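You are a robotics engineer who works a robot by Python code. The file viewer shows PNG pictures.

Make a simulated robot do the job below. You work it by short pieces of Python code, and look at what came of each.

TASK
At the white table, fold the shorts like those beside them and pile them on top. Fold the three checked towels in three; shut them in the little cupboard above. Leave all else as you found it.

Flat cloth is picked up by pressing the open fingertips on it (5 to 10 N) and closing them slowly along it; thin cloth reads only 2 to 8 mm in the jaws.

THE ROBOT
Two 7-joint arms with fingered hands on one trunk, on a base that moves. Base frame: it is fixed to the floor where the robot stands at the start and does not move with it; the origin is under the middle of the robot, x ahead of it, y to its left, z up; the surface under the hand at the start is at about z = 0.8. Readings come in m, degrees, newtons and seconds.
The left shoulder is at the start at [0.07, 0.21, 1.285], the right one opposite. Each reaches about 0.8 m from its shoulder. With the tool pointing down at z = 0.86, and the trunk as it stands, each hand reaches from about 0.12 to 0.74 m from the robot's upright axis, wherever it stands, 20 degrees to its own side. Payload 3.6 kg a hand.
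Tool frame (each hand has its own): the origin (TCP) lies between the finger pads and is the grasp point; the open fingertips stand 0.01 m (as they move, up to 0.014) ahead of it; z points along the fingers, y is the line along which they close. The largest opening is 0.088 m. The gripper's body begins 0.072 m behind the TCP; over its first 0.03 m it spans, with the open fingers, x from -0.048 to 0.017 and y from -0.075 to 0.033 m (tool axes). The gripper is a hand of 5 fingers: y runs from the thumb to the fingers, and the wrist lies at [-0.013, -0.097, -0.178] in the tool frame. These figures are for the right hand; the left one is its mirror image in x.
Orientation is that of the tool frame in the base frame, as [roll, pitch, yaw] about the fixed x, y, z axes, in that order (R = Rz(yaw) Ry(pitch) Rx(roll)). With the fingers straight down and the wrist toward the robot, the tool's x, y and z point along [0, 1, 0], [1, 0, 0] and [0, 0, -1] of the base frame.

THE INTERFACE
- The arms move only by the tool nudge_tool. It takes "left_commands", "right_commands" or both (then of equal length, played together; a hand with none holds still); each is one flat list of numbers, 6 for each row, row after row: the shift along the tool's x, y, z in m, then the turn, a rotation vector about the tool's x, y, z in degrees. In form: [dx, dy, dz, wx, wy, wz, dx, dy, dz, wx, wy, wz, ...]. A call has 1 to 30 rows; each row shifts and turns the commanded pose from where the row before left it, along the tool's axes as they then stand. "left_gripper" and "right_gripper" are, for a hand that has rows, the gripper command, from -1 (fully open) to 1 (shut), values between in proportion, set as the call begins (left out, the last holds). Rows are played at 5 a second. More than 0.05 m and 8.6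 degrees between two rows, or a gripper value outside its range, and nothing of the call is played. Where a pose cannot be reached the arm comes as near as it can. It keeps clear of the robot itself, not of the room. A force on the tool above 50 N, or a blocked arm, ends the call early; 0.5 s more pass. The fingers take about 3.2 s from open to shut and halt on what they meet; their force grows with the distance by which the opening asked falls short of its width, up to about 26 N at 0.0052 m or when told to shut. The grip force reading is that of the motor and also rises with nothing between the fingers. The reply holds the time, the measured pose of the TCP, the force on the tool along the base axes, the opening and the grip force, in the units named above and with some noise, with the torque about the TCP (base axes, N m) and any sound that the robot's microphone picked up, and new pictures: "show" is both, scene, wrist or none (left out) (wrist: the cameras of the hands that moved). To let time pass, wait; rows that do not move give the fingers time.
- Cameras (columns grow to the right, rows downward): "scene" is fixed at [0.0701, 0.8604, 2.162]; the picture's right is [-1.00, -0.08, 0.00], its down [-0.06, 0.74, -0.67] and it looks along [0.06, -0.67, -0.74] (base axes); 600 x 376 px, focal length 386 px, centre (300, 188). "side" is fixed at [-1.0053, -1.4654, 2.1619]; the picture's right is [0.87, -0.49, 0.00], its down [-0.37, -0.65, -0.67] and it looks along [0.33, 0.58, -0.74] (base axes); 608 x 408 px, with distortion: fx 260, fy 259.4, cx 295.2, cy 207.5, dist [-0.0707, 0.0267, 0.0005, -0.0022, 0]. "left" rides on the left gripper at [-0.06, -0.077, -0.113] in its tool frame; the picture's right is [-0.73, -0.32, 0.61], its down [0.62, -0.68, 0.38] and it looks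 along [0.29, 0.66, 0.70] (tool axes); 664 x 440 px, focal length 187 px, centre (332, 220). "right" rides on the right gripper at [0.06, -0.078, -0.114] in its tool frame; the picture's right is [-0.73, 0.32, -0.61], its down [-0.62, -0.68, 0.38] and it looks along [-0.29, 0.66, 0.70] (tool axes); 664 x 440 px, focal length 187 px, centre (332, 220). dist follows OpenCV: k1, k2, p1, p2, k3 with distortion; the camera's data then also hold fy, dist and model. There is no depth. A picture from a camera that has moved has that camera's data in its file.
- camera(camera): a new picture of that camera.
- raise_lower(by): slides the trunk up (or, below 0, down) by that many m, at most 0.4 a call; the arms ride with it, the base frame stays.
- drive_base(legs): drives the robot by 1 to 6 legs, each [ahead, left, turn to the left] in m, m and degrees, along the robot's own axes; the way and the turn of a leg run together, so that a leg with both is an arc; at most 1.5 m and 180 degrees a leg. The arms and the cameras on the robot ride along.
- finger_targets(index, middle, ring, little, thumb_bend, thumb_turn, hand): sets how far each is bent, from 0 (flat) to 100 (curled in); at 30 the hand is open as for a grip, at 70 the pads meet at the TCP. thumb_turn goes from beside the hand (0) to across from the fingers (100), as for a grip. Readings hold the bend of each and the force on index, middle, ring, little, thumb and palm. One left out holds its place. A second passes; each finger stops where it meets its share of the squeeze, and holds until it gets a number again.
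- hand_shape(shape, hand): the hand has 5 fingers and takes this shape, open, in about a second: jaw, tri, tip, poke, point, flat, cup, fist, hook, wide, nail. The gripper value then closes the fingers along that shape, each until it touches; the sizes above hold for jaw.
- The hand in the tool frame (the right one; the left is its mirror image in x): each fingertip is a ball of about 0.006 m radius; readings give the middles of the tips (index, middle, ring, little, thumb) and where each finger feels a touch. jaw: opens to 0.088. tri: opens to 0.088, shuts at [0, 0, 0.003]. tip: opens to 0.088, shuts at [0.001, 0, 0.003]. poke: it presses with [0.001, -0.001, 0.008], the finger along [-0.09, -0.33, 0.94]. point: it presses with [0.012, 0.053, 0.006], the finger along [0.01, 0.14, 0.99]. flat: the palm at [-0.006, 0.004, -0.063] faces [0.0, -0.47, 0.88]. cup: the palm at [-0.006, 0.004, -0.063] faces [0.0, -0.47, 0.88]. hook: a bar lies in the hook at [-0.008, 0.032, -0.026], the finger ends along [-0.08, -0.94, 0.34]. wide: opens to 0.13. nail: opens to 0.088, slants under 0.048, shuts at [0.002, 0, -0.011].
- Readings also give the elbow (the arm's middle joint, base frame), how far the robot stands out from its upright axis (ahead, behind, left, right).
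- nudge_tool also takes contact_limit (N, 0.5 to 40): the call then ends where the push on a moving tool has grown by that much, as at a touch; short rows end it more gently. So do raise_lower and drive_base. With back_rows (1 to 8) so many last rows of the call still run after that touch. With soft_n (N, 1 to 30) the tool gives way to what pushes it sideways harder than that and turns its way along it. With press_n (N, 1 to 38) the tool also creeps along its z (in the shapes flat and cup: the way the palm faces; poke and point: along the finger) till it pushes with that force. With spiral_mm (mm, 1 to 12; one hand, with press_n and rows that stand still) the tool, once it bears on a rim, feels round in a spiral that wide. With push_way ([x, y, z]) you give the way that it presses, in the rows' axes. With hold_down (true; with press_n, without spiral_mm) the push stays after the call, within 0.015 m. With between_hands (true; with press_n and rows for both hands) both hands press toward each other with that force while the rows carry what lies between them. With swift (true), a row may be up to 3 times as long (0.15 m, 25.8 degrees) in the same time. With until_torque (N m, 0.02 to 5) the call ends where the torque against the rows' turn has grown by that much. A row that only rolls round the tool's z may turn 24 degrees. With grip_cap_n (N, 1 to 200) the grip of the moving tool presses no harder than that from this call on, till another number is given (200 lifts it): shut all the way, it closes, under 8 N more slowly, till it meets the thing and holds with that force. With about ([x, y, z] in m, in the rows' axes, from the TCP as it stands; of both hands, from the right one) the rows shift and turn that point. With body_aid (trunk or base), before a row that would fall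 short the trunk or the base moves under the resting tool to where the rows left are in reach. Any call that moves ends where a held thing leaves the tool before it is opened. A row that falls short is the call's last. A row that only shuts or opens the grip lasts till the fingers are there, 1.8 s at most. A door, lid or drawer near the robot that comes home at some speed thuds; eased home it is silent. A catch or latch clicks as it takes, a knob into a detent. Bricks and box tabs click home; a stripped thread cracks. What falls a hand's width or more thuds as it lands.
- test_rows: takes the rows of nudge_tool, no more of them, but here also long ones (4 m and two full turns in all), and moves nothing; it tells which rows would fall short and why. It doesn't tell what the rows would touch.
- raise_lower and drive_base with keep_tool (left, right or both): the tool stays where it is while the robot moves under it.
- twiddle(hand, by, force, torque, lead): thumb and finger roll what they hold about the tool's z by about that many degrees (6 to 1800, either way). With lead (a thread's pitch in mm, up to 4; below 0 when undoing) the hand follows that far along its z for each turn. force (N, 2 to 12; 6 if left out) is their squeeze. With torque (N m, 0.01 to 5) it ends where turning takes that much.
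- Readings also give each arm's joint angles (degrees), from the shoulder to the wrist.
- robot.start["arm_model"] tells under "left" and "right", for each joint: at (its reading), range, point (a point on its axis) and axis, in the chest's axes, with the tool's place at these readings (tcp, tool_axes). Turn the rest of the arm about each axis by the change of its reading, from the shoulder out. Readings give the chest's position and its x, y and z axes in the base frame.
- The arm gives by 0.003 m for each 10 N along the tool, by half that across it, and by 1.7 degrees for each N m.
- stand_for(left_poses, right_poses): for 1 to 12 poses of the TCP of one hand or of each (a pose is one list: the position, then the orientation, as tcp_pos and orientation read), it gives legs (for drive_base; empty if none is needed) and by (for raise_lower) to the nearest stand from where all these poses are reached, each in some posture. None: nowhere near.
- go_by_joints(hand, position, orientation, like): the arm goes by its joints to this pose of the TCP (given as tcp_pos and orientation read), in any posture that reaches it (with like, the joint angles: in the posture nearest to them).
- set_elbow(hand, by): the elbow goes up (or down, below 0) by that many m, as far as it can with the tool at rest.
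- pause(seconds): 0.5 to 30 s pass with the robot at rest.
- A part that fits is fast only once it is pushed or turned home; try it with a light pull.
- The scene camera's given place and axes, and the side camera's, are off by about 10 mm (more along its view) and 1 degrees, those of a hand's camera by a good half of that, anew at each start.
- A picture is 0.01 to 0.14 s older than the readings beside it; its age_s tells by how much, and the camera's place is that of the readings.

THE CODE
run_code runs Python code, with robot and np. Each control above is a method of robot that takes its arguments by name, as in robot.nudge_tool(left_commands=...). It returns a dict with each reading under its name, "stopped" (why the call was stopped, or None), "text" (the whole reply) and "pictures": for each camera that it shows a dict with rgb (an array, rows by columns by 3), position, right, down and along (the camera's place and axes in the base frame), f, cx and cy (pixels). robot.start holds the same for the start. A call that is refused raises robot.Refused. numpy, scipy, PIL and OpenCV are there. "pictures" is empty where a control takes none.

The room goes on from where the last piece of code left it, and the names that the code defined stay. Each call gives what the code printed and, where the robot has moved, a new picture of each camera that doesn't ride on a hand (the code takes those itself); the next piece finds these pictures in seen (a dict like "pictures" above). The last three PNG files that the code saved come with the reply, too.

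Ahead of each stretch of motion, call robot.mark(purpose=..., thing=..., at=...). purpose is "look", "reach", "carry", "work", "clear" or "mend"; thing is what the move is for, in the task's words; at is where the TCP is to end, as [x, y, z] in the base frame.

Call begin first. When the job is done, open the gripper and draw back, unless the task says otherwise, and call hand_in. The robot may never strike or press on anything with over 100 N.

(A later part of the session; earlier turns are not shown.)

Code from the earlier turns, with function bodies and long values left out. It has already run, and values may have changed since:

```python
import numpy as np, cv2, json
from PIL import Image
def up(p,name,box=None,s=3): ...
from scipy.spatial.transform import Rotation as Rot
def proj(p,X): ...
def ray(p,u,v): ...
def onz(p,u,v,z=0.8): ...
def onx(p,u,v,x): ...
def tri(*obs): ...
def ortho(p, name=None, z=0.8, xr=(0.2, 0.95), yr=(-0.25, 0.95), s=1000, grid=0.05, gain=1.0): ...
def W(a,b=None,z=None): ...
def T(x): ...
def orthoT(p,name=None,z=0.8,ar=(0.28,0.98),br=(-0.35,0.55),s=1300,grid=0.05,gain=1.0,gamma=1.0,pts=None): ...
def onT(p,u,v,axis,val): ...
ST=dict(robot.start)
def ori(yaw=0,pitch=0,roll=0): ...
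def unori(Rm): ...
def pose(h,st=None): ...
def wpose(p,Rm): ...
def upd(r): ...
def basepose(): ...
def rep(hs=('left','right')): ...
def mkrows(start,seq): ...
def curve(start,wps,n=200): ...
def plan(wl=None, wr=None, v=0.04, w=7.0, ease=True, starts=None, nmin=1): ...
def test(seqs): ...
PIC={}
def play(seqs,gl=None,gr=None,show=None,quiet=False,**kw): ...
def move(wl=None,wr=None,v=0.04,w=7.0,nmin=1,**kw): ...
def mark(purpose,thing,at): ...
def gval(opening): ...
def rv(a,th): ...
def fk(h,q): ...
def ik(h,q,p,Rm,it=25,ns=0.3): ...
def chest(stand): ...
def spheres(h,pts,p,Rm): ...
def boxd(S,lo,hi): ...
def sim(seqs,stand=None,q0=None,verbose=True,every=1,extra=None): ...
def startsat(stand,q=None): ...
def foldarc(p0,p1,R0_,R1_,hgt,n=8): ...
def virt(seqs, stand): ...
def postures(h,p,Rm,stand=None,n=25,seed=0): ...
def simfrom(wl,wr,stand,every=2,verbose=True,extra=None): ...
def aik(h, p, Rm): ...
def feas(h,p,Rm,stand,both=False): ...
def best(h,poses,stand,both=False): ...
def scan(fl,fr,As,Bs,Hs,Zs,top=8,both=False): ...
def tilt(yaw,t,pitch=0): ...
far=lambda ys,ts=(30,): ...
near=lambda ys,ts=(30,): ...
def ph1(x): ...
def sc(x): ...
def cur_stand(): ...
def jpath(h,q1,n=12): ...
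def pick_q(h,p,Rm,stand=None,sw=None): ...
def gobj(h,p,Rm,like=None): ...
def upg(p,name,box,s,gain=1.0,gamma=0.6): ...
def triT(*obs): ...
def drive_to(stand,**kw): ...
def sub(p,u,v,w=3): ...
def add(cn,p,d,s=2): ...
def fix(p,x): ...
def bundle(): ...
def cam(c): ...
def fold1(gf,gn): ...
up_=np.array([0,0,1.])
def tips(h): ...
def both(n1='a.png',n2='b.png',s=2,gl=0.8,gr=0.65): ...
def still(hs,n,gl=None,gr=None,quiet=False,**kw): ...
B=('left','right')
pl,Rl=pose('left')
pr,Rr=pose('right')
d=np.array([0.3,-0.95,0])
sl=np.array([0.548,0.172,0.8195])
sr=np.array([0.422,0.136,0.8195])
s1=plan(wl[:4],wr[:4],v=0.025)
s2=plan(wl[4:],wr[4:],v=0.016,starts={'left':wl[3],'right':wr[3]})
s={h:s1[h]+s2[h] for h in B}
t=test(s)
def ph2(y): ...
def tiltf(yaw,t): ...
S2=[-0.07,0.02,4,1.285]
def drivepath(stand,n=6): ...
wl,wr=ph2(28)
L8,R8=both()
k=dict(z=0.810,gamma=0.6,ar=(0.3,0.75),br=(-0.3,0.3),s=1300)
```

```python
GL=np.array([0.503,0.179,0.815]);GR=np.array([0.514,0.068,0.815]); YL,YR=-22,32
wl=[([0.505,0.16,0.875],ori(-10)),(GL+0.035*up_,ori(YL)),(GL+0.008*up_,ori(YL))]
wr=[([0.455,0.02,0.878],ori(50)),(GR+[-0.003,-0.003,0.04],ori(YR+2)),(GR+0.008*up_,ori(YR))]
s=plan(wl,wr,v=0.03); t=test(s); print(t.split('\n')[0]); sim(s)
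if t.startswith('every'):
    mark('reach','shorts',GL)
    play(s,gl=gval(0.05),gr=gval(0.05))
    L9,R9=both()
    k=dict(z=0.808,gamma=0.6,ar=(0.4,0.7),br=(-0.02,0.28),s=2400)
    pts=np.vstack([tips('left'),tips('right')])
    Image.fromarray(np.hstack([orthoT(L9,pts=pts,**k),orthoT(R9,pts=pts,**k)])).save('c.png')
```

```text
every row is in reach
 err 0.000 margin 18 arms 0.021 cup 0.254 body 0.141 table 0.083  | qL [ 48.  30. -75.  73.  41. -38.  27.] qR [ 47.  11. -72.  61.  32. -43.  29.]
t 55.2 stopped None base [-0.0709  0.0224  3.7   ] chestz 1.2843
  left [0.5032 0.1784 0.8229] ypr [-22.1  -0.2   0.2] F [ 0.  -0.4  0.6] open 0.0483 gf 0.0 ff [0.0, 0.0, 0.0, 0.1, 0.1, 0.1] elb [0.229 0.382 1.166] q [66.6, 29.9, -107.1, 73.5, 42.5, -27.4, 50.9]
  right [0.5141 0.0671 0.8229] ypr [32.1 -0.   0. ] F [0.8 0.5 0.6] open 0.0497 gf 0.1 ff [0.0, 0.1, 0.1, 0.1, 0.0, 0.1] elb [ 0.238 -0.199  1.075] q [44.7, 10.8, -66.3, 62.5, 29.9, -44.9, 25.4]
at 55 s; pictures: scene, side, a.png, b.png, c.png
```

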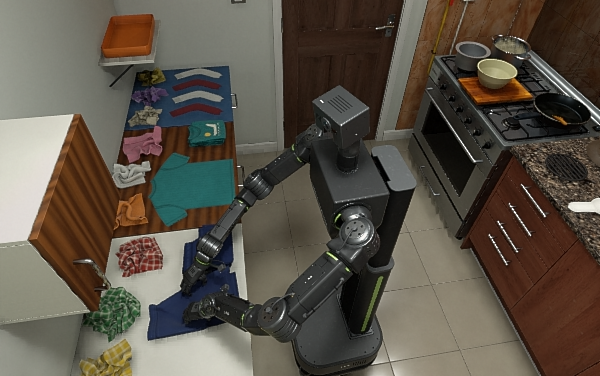

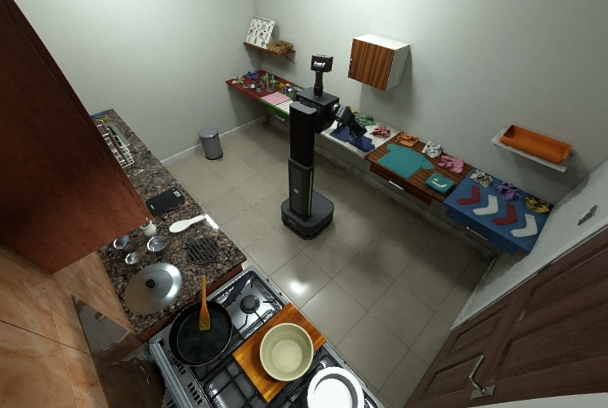

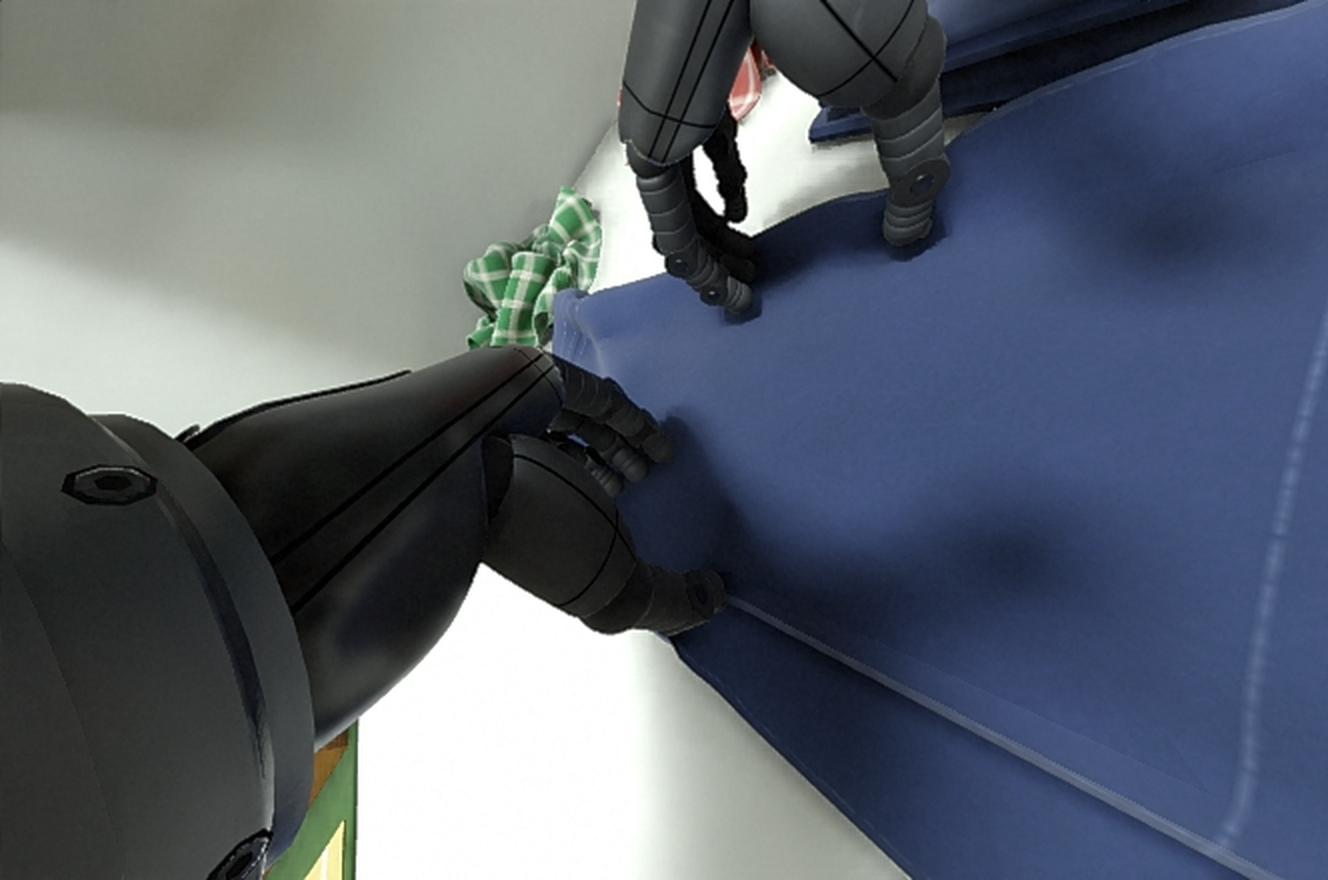

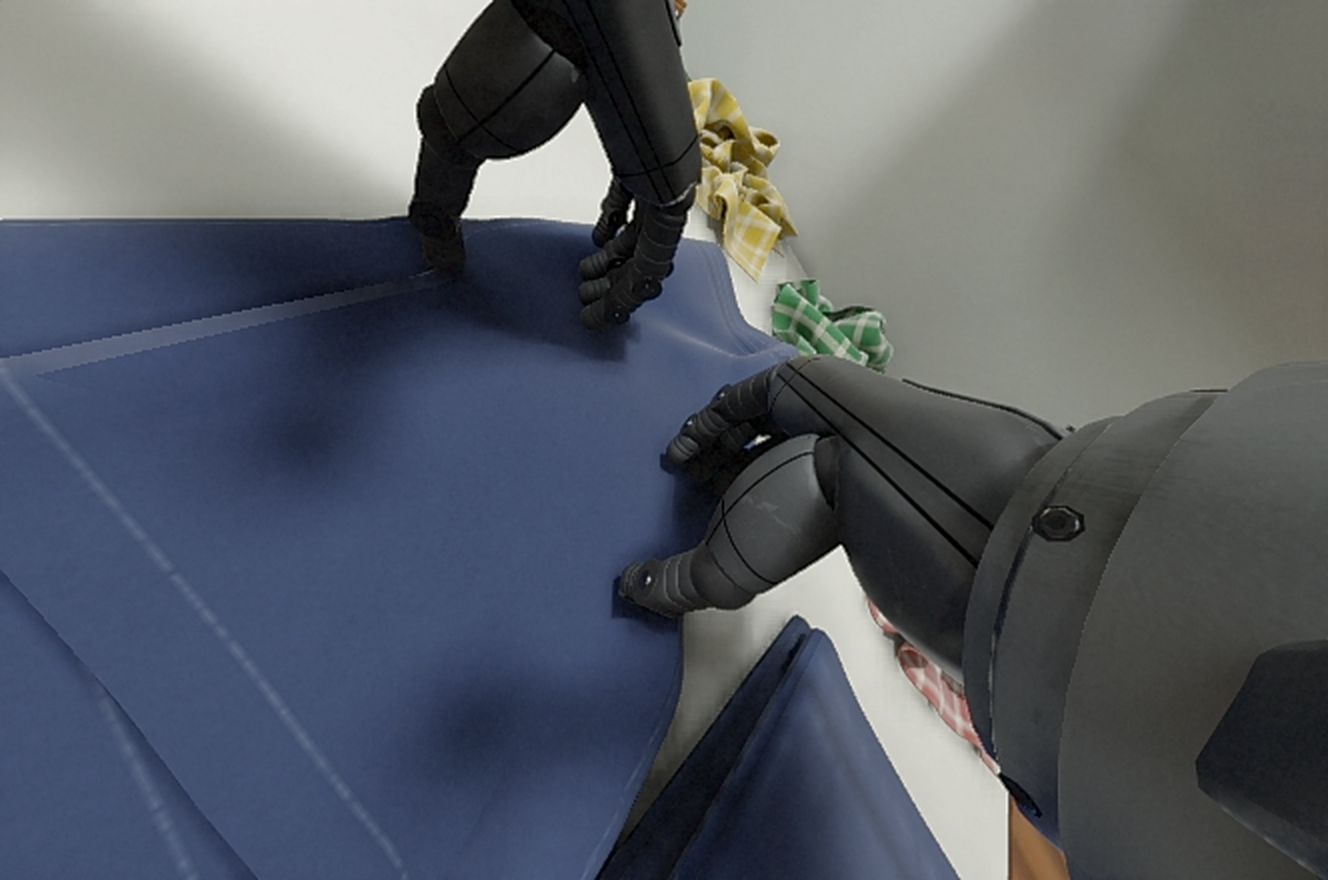

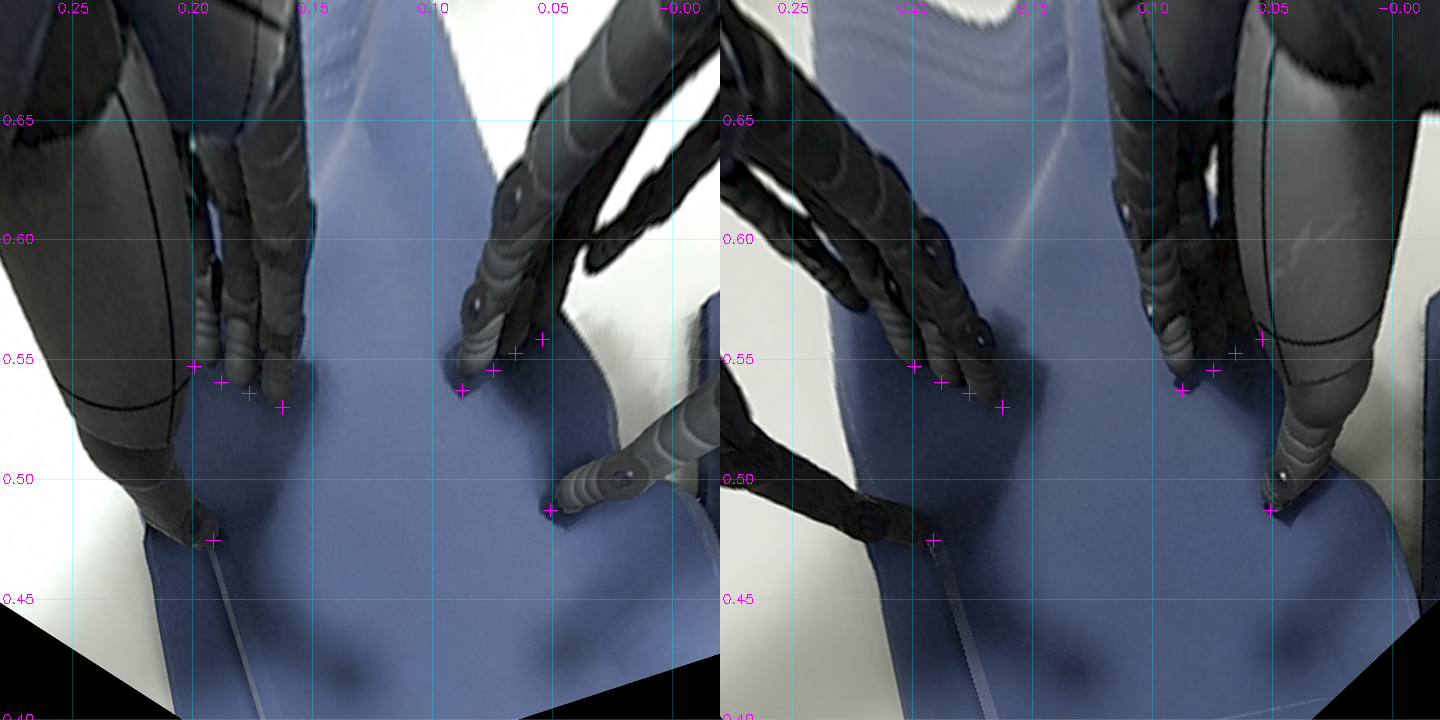

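```python
GL=np.array([0.505,0.175,0.8145]);GR=np.array([0.515,0.068,0.8145])
move([(GL,ori(YL))],[(GR,ori(YR))],v=0.005,press_n=8,nmin=5)
r=still(B,3,gl=1,gr=1,press_n=8)
print(ST['left_bend'],ST['right_bend'])
both();
```

```text
t 56.9 stopped None base [-0.0709  0.0224  3.7   ] chestz 1.2845
  left [0.5047 0.1751 0.8134] ypr [-22.    0.6  -0.1] F [-0.1  1.3  6.8] open 0.0508 gf 0.0 ff [0.0, 0.0, 0.0, 0.0, 0.1, 0.0] elb [0.229 0.375 1.157] q [64.8, 28.4, -106.4, 70.2, 41.7, -25.4, 50.8]
  right [0.5151 0.0677 0.8114] ypr [32.1  0.3  0. ] F [ 1.  -1.7 13.2] open 0.0493 gf 0.1 ff [0.1, 0.0, 0.1, 0.1, 0.0, 0.0] elb [ 0.237 -0.191  1.073] q [44.4, 9.2, -66.3, 58.3, 30.0, -42.0, 24.1]
t 60.4 stopped None base [-0.0709  0.0224  3.7   ] chestz 1.2844
  left [0.5049 0.1727 0.8144] ypr [-22.3   0.6  -0.2] F [ 0.4 -3.5  8. ] open 0.0014 gf 26.3 ff [0.1, 0.1, 0.0, 0.1, 0.1, 0.0] elb [0.229 0.375 1.157] q [64.9, 28.3, -106.4, 70.4, 41.9, -25.4, 50.7]
  right [0.5147 0.0695 0.8126] ypr [32.3  0.4  0.1] F [1.3 2.8 8.5] open 0.0049 gf 26.2 ff [0.1, 0.0, 0.0, 0.0, 0.0, 0.0] elb [ 0.237 -0.191  1.073] q [44.4, 9.2, -66.2, 58.6, 30.1, -42.1, 24.0]
[65.0, 67.0, 71.0, 71.0, 72.0, 100.0] [67.0, 68.0, 71.0, 47.0, 68.0, 100.0]
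at 60 s; pictures: scene, side, a.png, b.png
```

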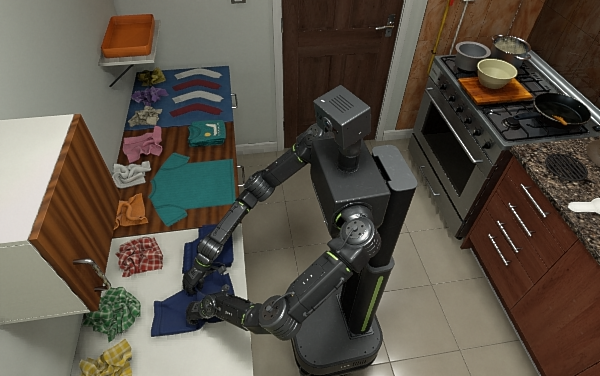

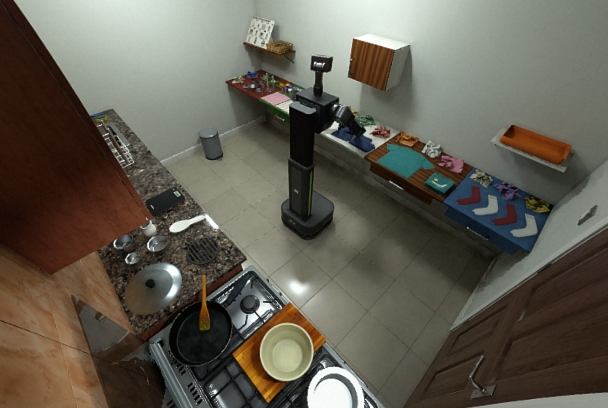

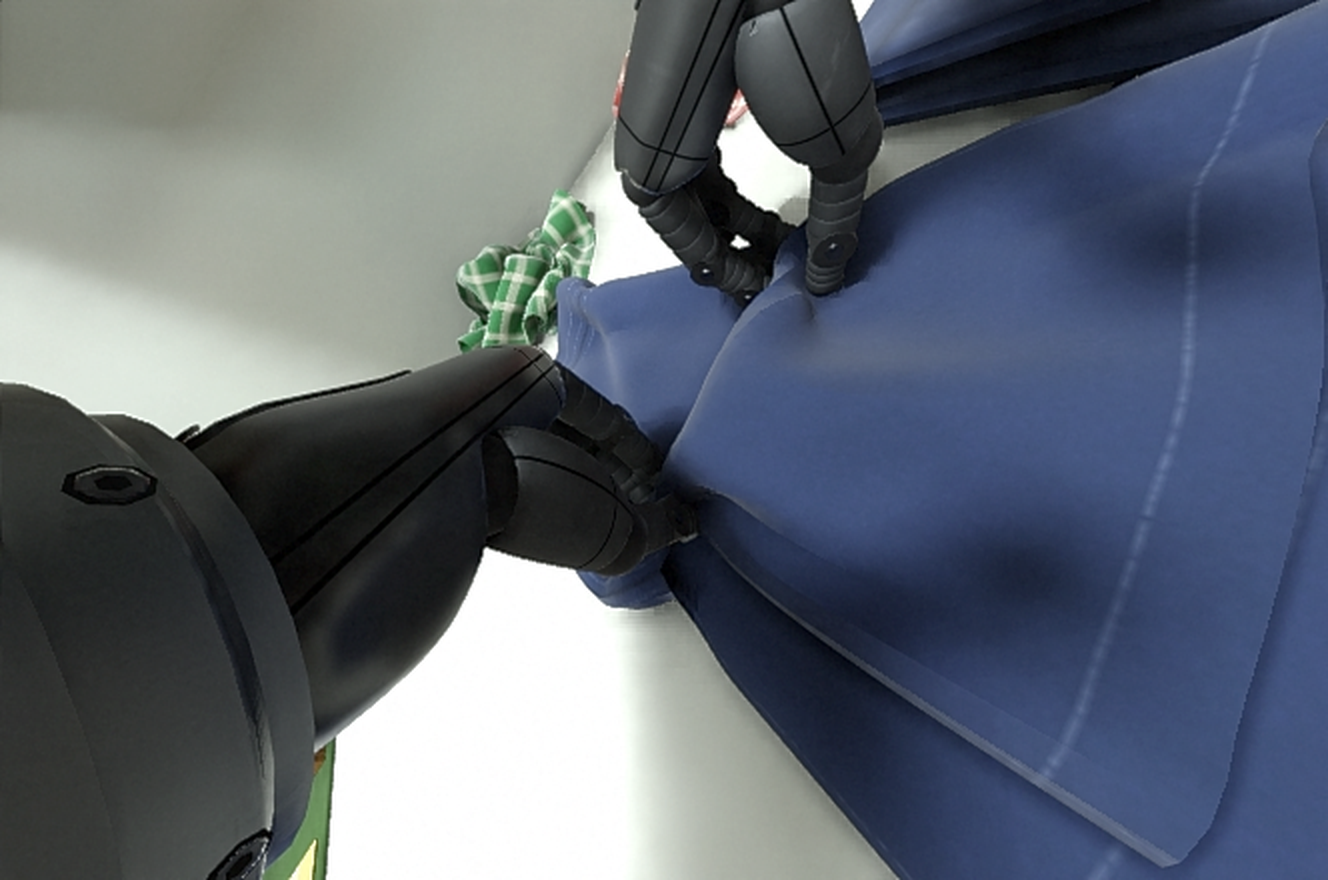

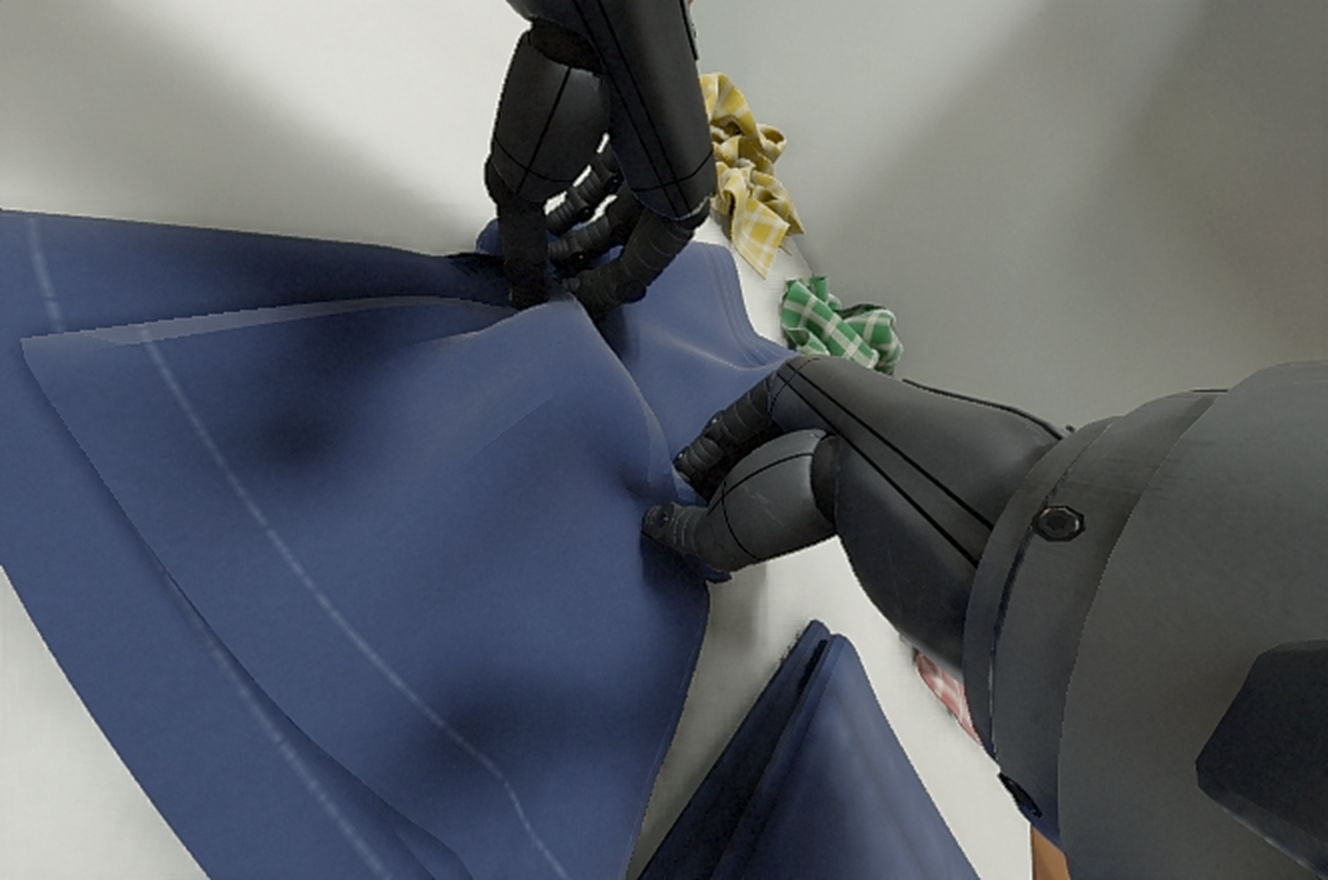

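```python
pl,Rl=pose('left');pr,Rr=pose('right')
wl=[(pl+[0,-0.003,0.04],Rl),(pl+[0.012,-0.006,0.19],ori(YL-3,3))]
wr=[(pr+[0,0.003,0.04],Rr),(pr+[0.004,0.0,0.19],ori(YR-3,3))]
mark('carry','shorts',[0.40,-0.07,0.865])
s=plan(wl,wr,v=0.022); print(test(s).split('\n')[0]); play(s)
both(); upg(cam('scene'),'c.png',(130,200,290,376),6,1.6,0.6)
```

```text
every row is in reach
t 63.2 stopped None base [-0.0709  0.0224  3.7   ] chestz 1.2843
  left [0.518  0.1687 1.0004] ypr [-24.4   2.4   0.3] F [-0.  -0.6 -0.2] open 0.001 gf 26.2 ff [0.1, 0.0, 0.1, 0.1, 0.1, 0.0] elb [0.228 0.424 1.258] q [85.5, 38.9, -103.2, 93.6, 58.4, -41.4, 42.6]
  right [0.52   0.0688 0.9989] ypr [28.7  2.5 -0.1] F [ 0.9 -0.  -0.6] open 0.0046 gf 26.0 ff [0.1, 0.1, 0.0, 0.1, 0.0, 0.1] elb [ 0.269 -0.232  1.121] q [54.2, 17.0, -59.6, 87.8, 32.9, -70.1, 33.1]
at 64 s; pictures: scene, side, a.png, b.png, c.png
```

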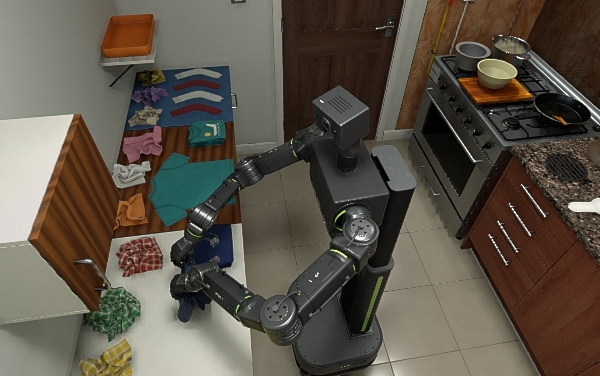

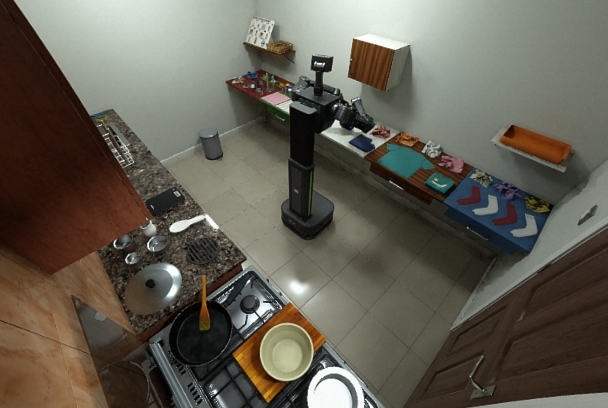

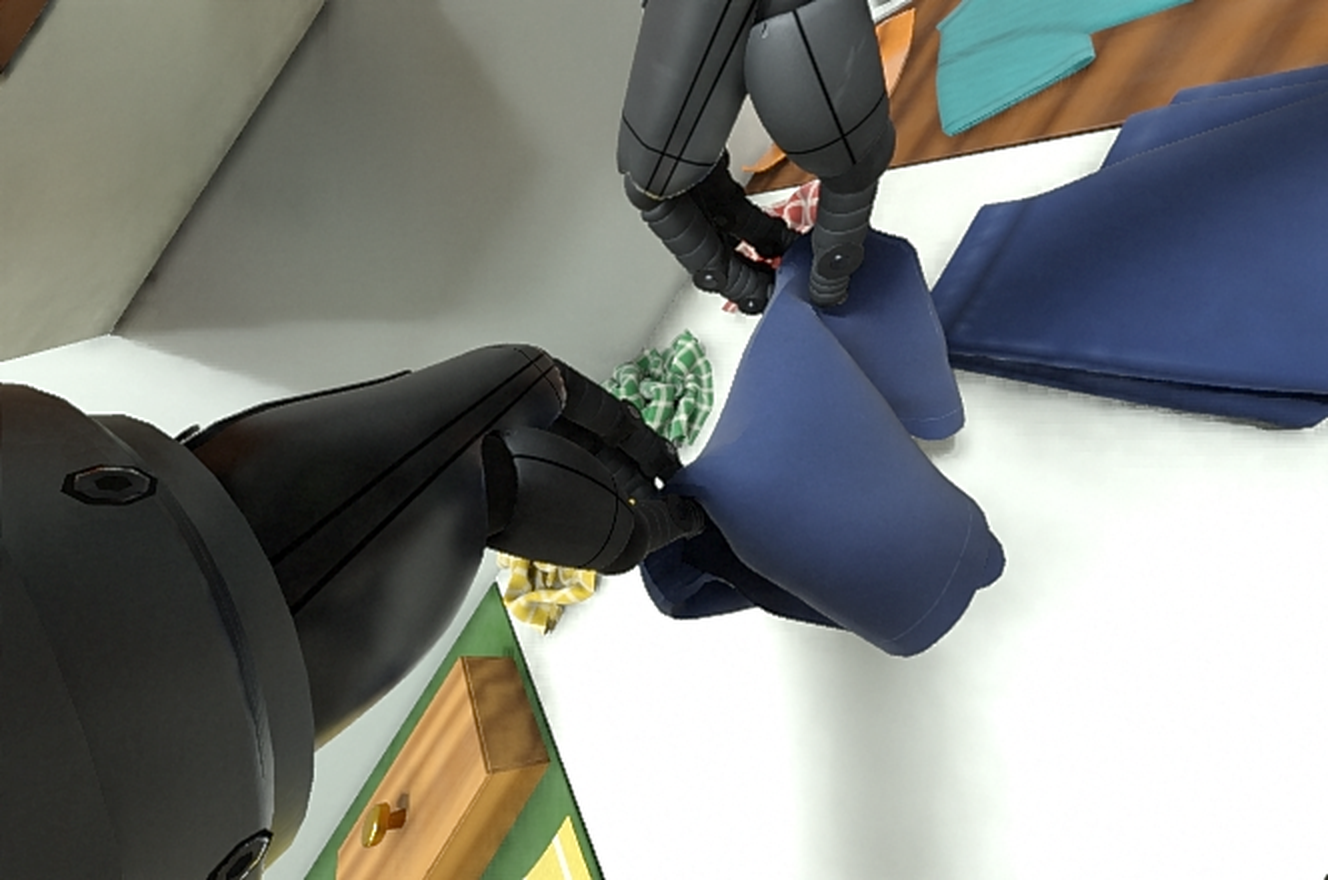

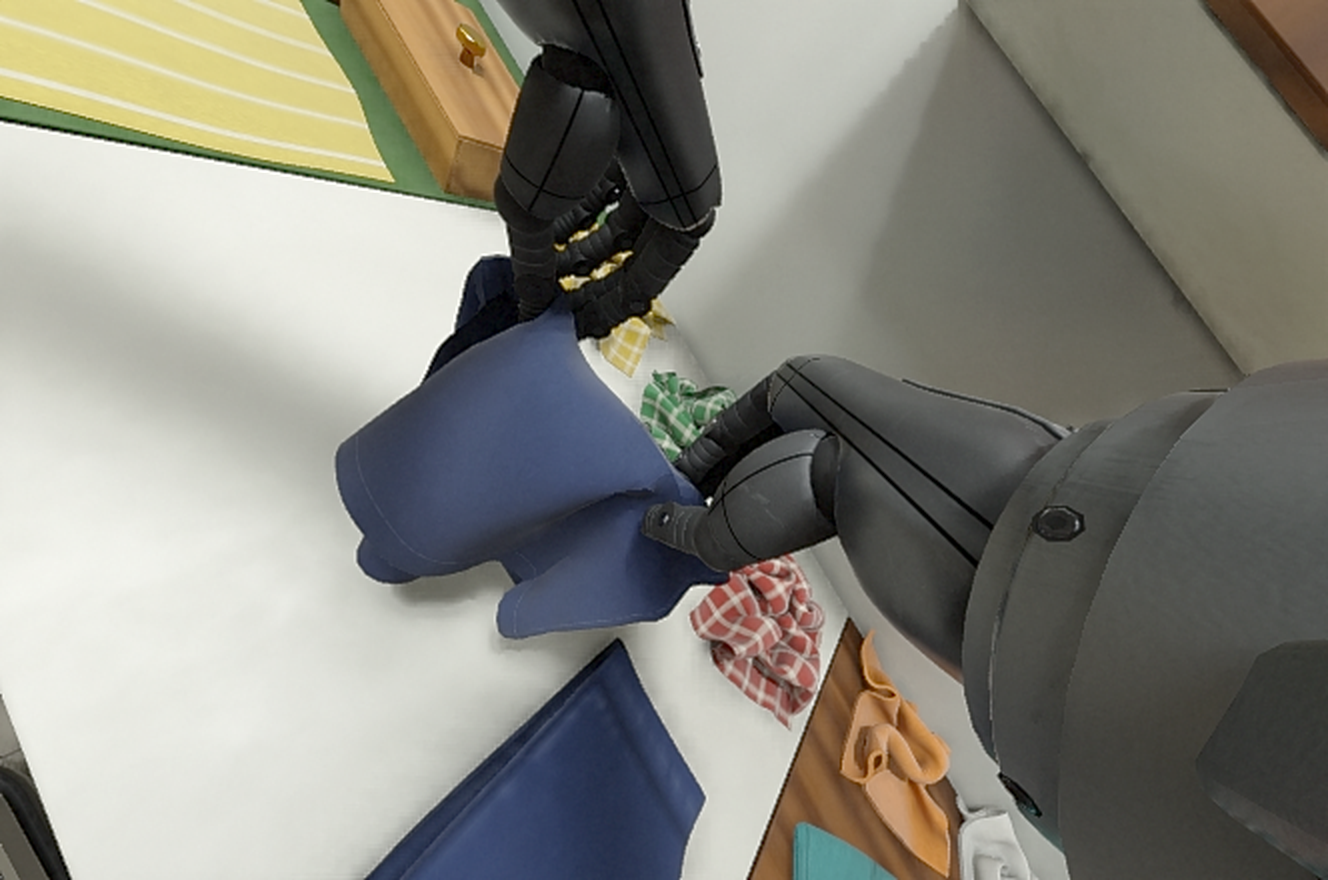

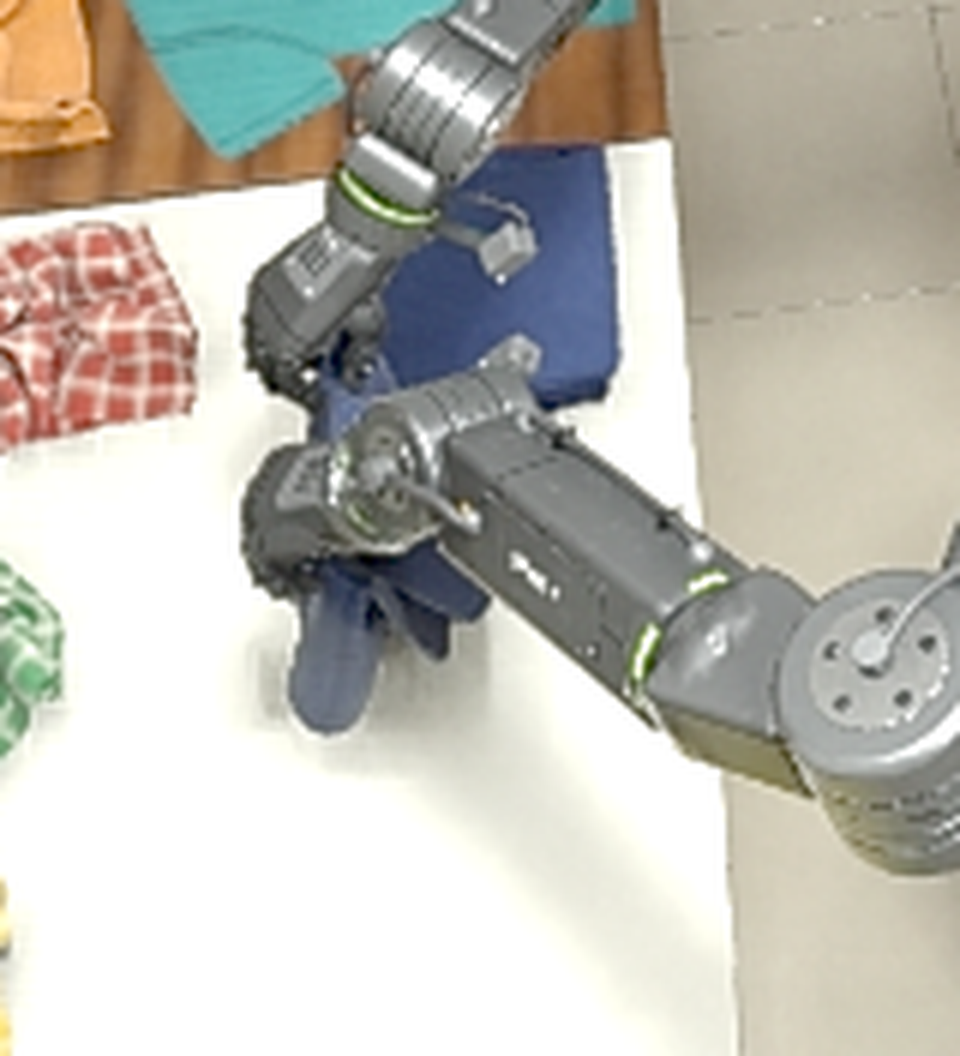

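```python
pl,Rl=pose('left');pr,Rr=pose('right')
PLb,PRb=-0.070,-0.172
wl=[([0.54,0.12,1.03],tiltf(-27,14)),([0.575,-0.02,1.035],tiltf(-27,34)),([0.58,PLb,1.02],tiltf(-27,42))]
wr=[([0.54,0.019,1.03],tiltf(27,14)),([0.575,-0.122,1.035],tiltf(27,34)),([0.58,PRb,1.02],tiltf(27,42))]
wl2=[([0.555,PLb,0.97],tiltf(-27,44)),([0.48,PLb,0.905],tiltf(-27,46)),([0.40,PLb,0.868],tiltf(-27,48))]
wr2=[([0.555,PRb,0.97],tiltf(27,44)),([0.48,PRb,0.905],tiltf(27,46)),([0.40,PRb,0.868],tiltf(27,48))]
pile=lambda S:boxd(S,[0.372,-0.24,0.8],[0.575,-0.017,0.84])
s=plan(wl+wl2,wr+wr2,v=0.025); t=test(s); print(t.split('\n')[0]); sim(s,extra=pile)
if t.startswith('every'):
    move(wl,wr,v=0.028,w=5)
    both(); upg(cam('scene'),'c.png',(130,170,290,330),6,1.6,0.6)
```

```text
every row is in reach
 err 0.000 margin 16 arms 0.025 cup 0.156 body 0.018 table 0.076 extra 0.013 | qL [ 14.   4. -69.  81. -71. -46.  72.] qR [-22.  14.  -1. 105. -73.   7.  65.]
t 70.2 stopped None base [-0.0709  0.0224  3.7   ] chestz 1.2836
  left [ 0.579  -0.0704  1.021 ] ypr [-34.5  36.7  22.1] F [-1.1 -0.8 -0.6] open 0.0018 gf 25.6 ff [0.0, 0.0, 0.0, 0.0, 0.1, 0.0] elb [0.272 0.241 1.172] q [69.4, 2.8, -96.3, 73.1, -10.8, -51.8, 77.4]
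  right [ 0.5798 -0.1729  1.0198] ypr [ 34.4  36.4 -21.9] F [1.6 1.9 0.9] open 0.0038 gf 25.7 ff [0.2, 0.0, 0.0, 0.0, 0.1, 0.1] elb [ 0.157 -0.395  1.113] q [31.9, 49.7, -45.1, 100.2, -0.8, -27.1, 41.5]
at 70 s; pictures: scene, side, a.png, b.png, c.png
```

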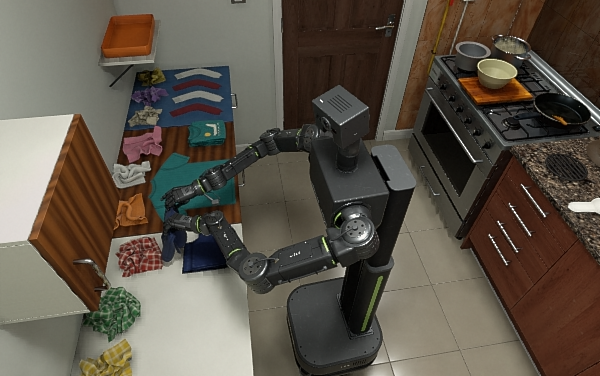

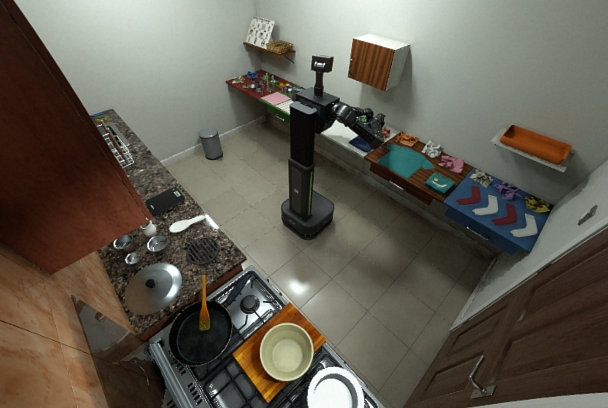

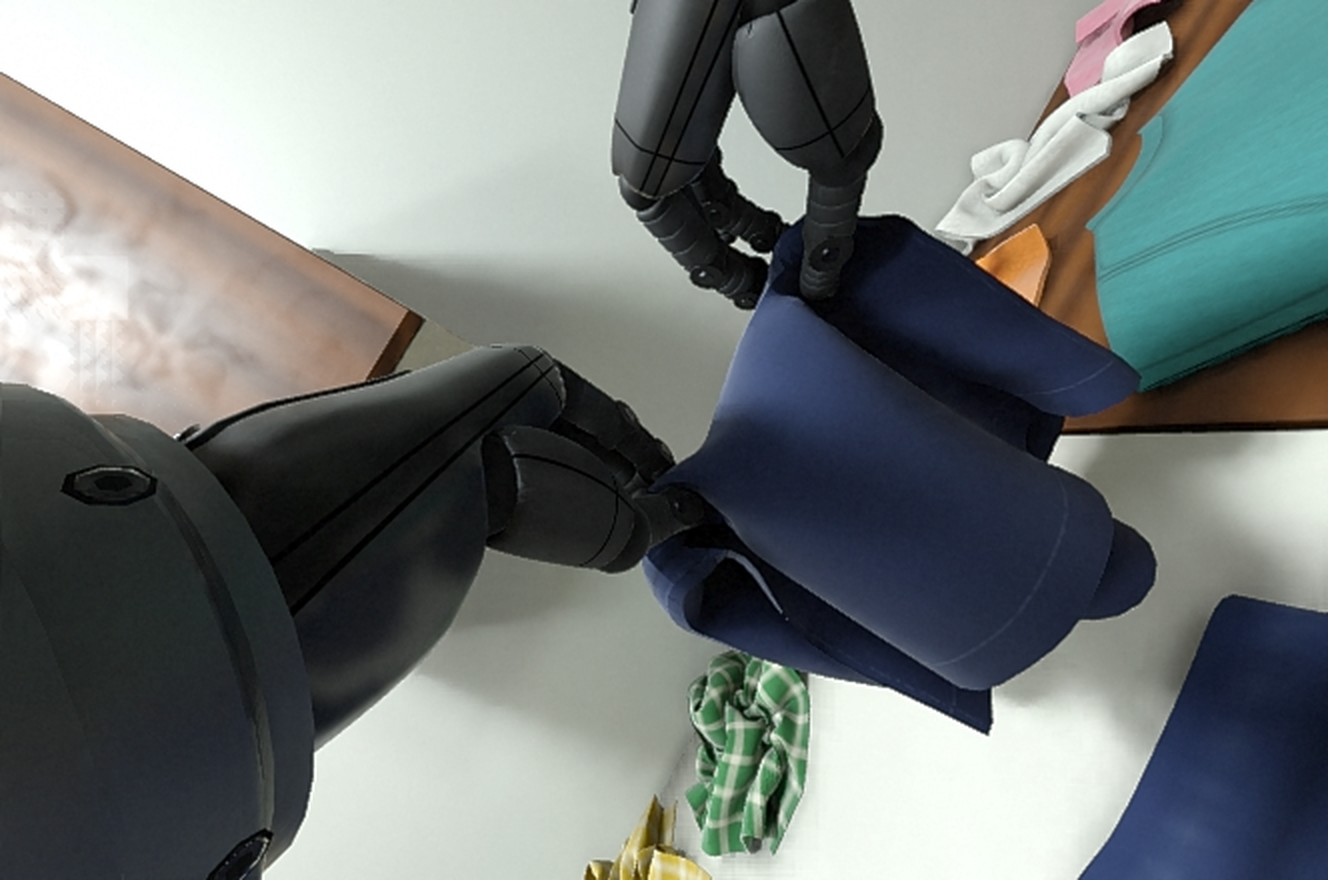

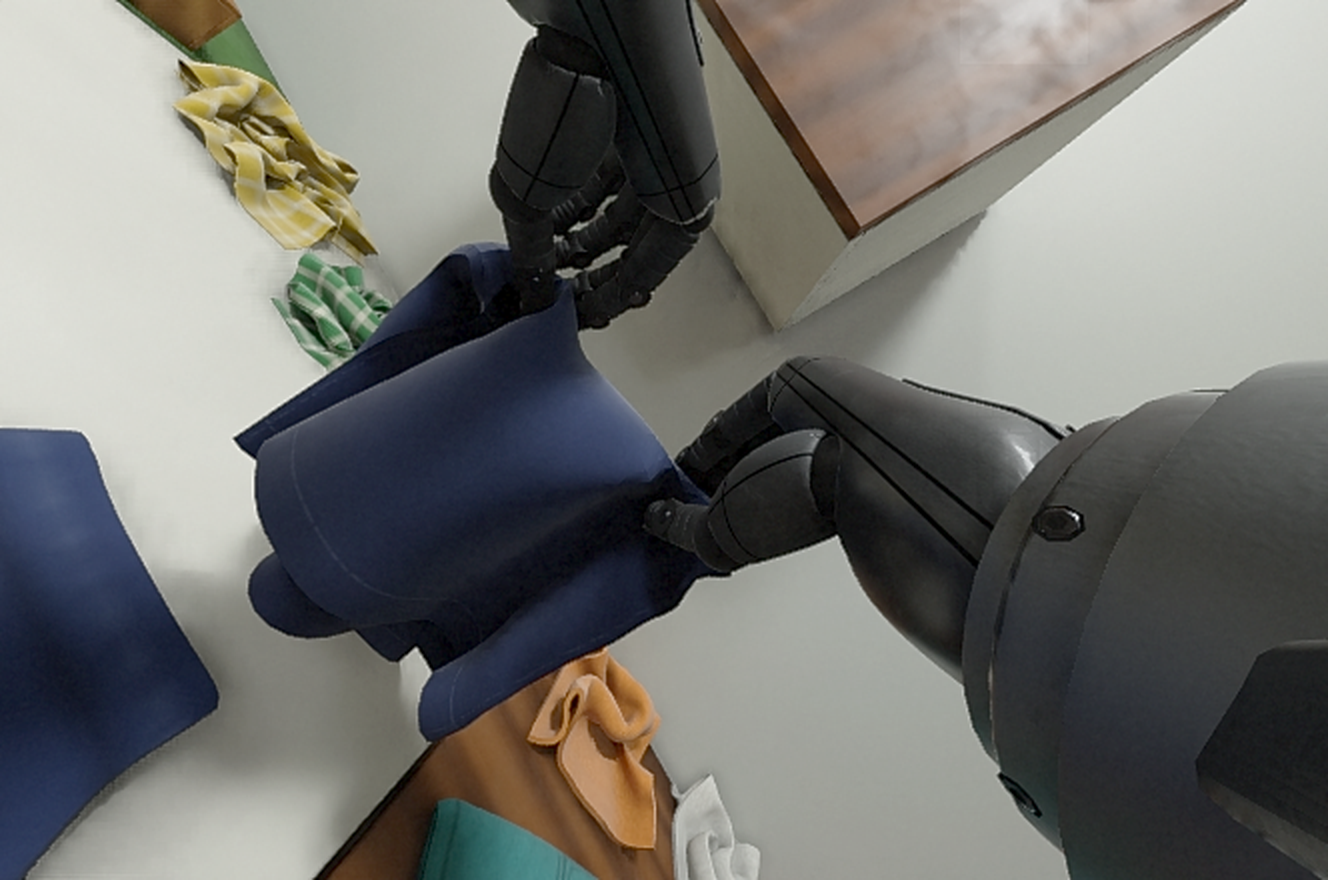

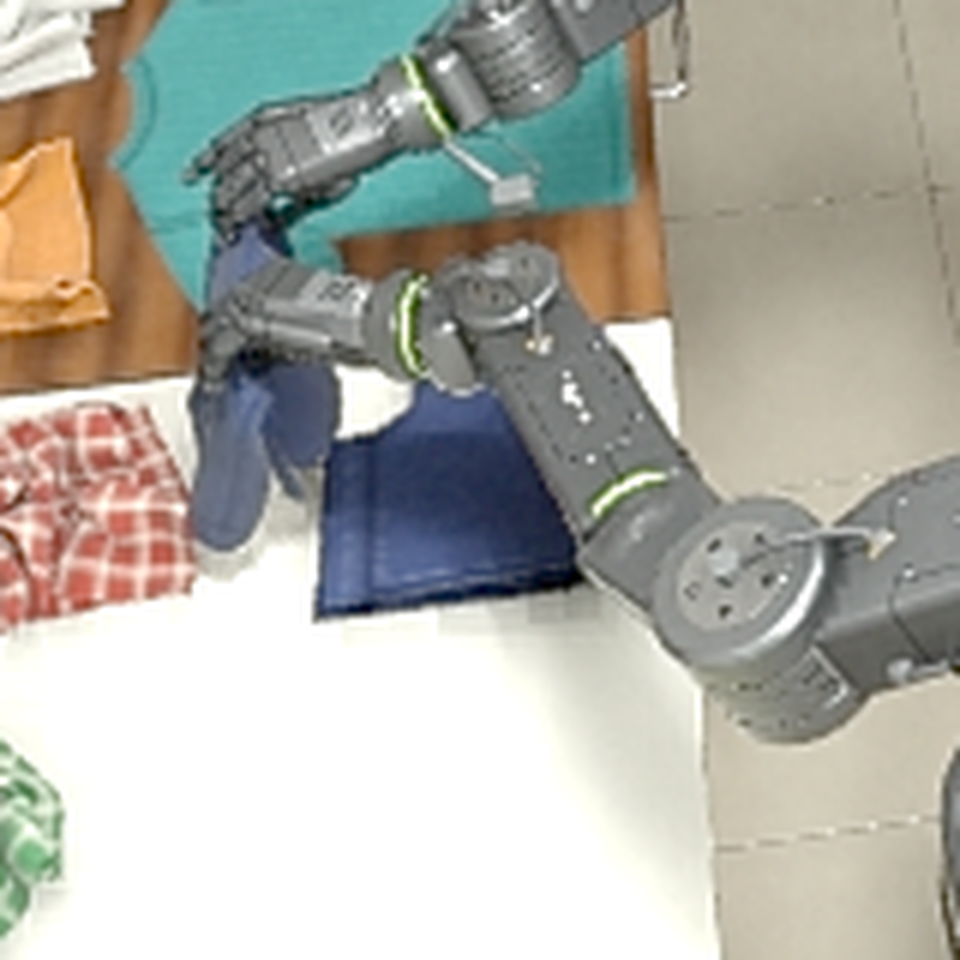

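```python
Lh,Rh=PIC['left'],PIC['right']
print('low inner hem',triT((Lh,990/2,735/2),(Rh,236/2,438/2)))
print('bulge',triT((Lh,1140/2,600/2),(Rh,255/2,615/2)))
print('top hem mid',triT((Lh,1075/2,630/2),(Rh,280/2,570/2)))
print('outer hem',triT((Lh,1140/2,385/2),(Rh,435/2,740/2)))
print('crotch left',triT((Lh,670/2,615/2),(Rh,465/2,248/2)))
print('scene waist',onT(PIC['scene'],130+220/6,170+548/6,2,0.85))
upg(cam('side'),'a.png',(340,90,410,170),12,1.6,0.7)
```

```text
low inner hem (array([ 0.5672, -0.0582,  0.8836]), [[-2.5, -2.2], [-2.9, 0.3]])
bulge (array([ 0.5617, -0.1259,  0.864 ]), [[-2.0, -1.0], [-1.9, 0.7]])
top hem mid (array([ 0.5844, -0.1088,  0.8528]), [[-3.7, -2.3], [-3.7, 1.1]])
outer hem (array([ 0.5796, -0.2069,  0.8834]), [[-5.0, -1.4], [-4.0, 2.5]])
crotch left (array([ 0.5775, -0.0352,  1.0019]), [[-1.2, -1.0], [-1.4, 0.4]])
scene waist [ 0.6303 -0.0546  0.85  ]
at 70 s; pictures: a.png
```

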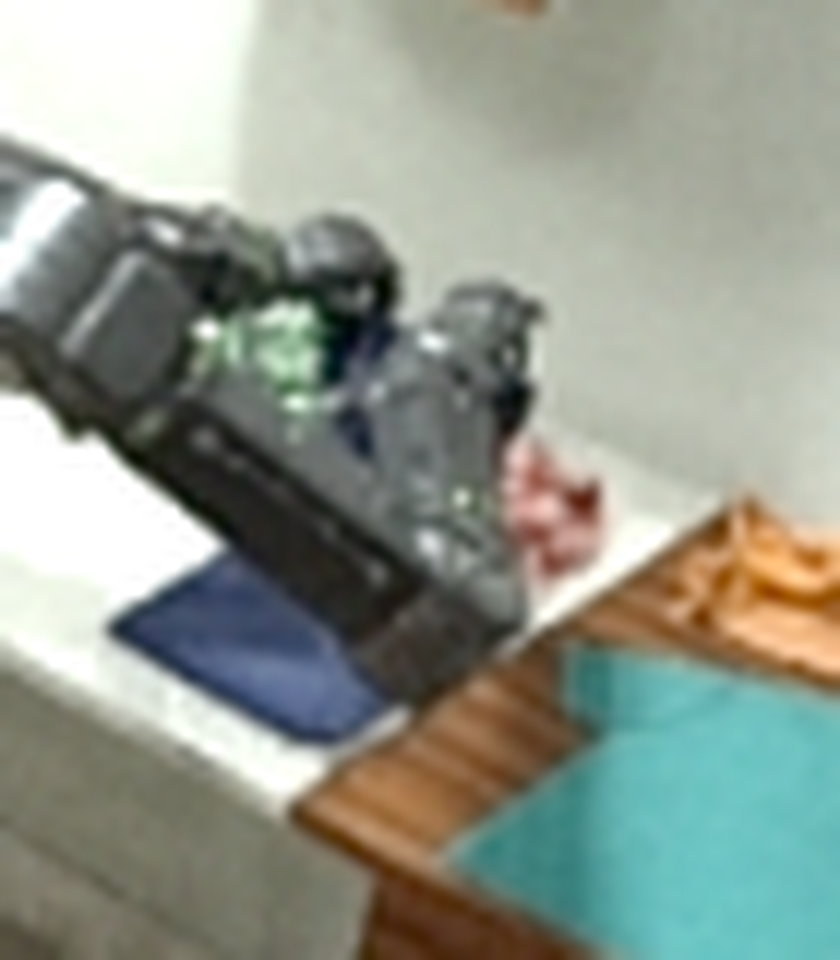

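```python
PLb,PRb=-0.062,-0.165
prof=[(0.598,0.995,42),(0.598,0.965,42),(0.56,0.955,43),(0.51,0.935,45),(0.46,0.902,47),(0.425,0.876,48)]
wl=[([a,PLb,z],tiltf(-27,t)) for a,z,t in prof]; wr=[([a,PRb,z],tiltf(27,t)) for a,z,t in prof]
s=plan(wl,wr,v=0.016); t=test(s); print(t.split('\n')[0]); sim(s,extra=pile)
if t.startswith('every'):
    mark('work','shorts',[0.40,PLb,0.865])
    play(s)
    both(); upg(cam('scene'),'c.png',(140,190,270,310),8,1.6,0.6)
```

```text
every row is in reach
 err 0.000 margin 21 arms 0.027 cup 0.169 body 0.026 table 0.081 extra 0.021 | qL [ 17.   4. -67.  81. -67. -44.  71.] qR [-17.  21.  -9. 103. -45.  -1.  43.]
t 74.4 stopped None base [-0.0709  0.0224  3.7   ] chestz 1.2841
  left [ 0.4249 -0.0616  0.8769] ypr [-37.2  41.5  26.3] F [-1.  -0.6  0.1] open 0.0018 gf 26.2 ff [0.0, 0.1, 0.1, 0.0, 0.1, 0.1] elb [0.186 0.26  1.052] q [42.2, 7.1, -100.7, 81.1, -47.0, -65.9, 87.8]
  right [ 0.4257 -0.1646  0.8747] ypr [ 37.5  41.6 -27.4] F [2.2 1.6 1. ] open 0.0035 gf 26.0 ff [0.0, 0.0, 0.0, 0.0, 0.0, 0.0] elb [-0.04  -0.287  0.999] q [-17.4, 19.9, -8.0, 103.1, -43.9, 0.0, 40.0]
at 74 s; pictures: scene, side, a.png, b.png, c.png
```

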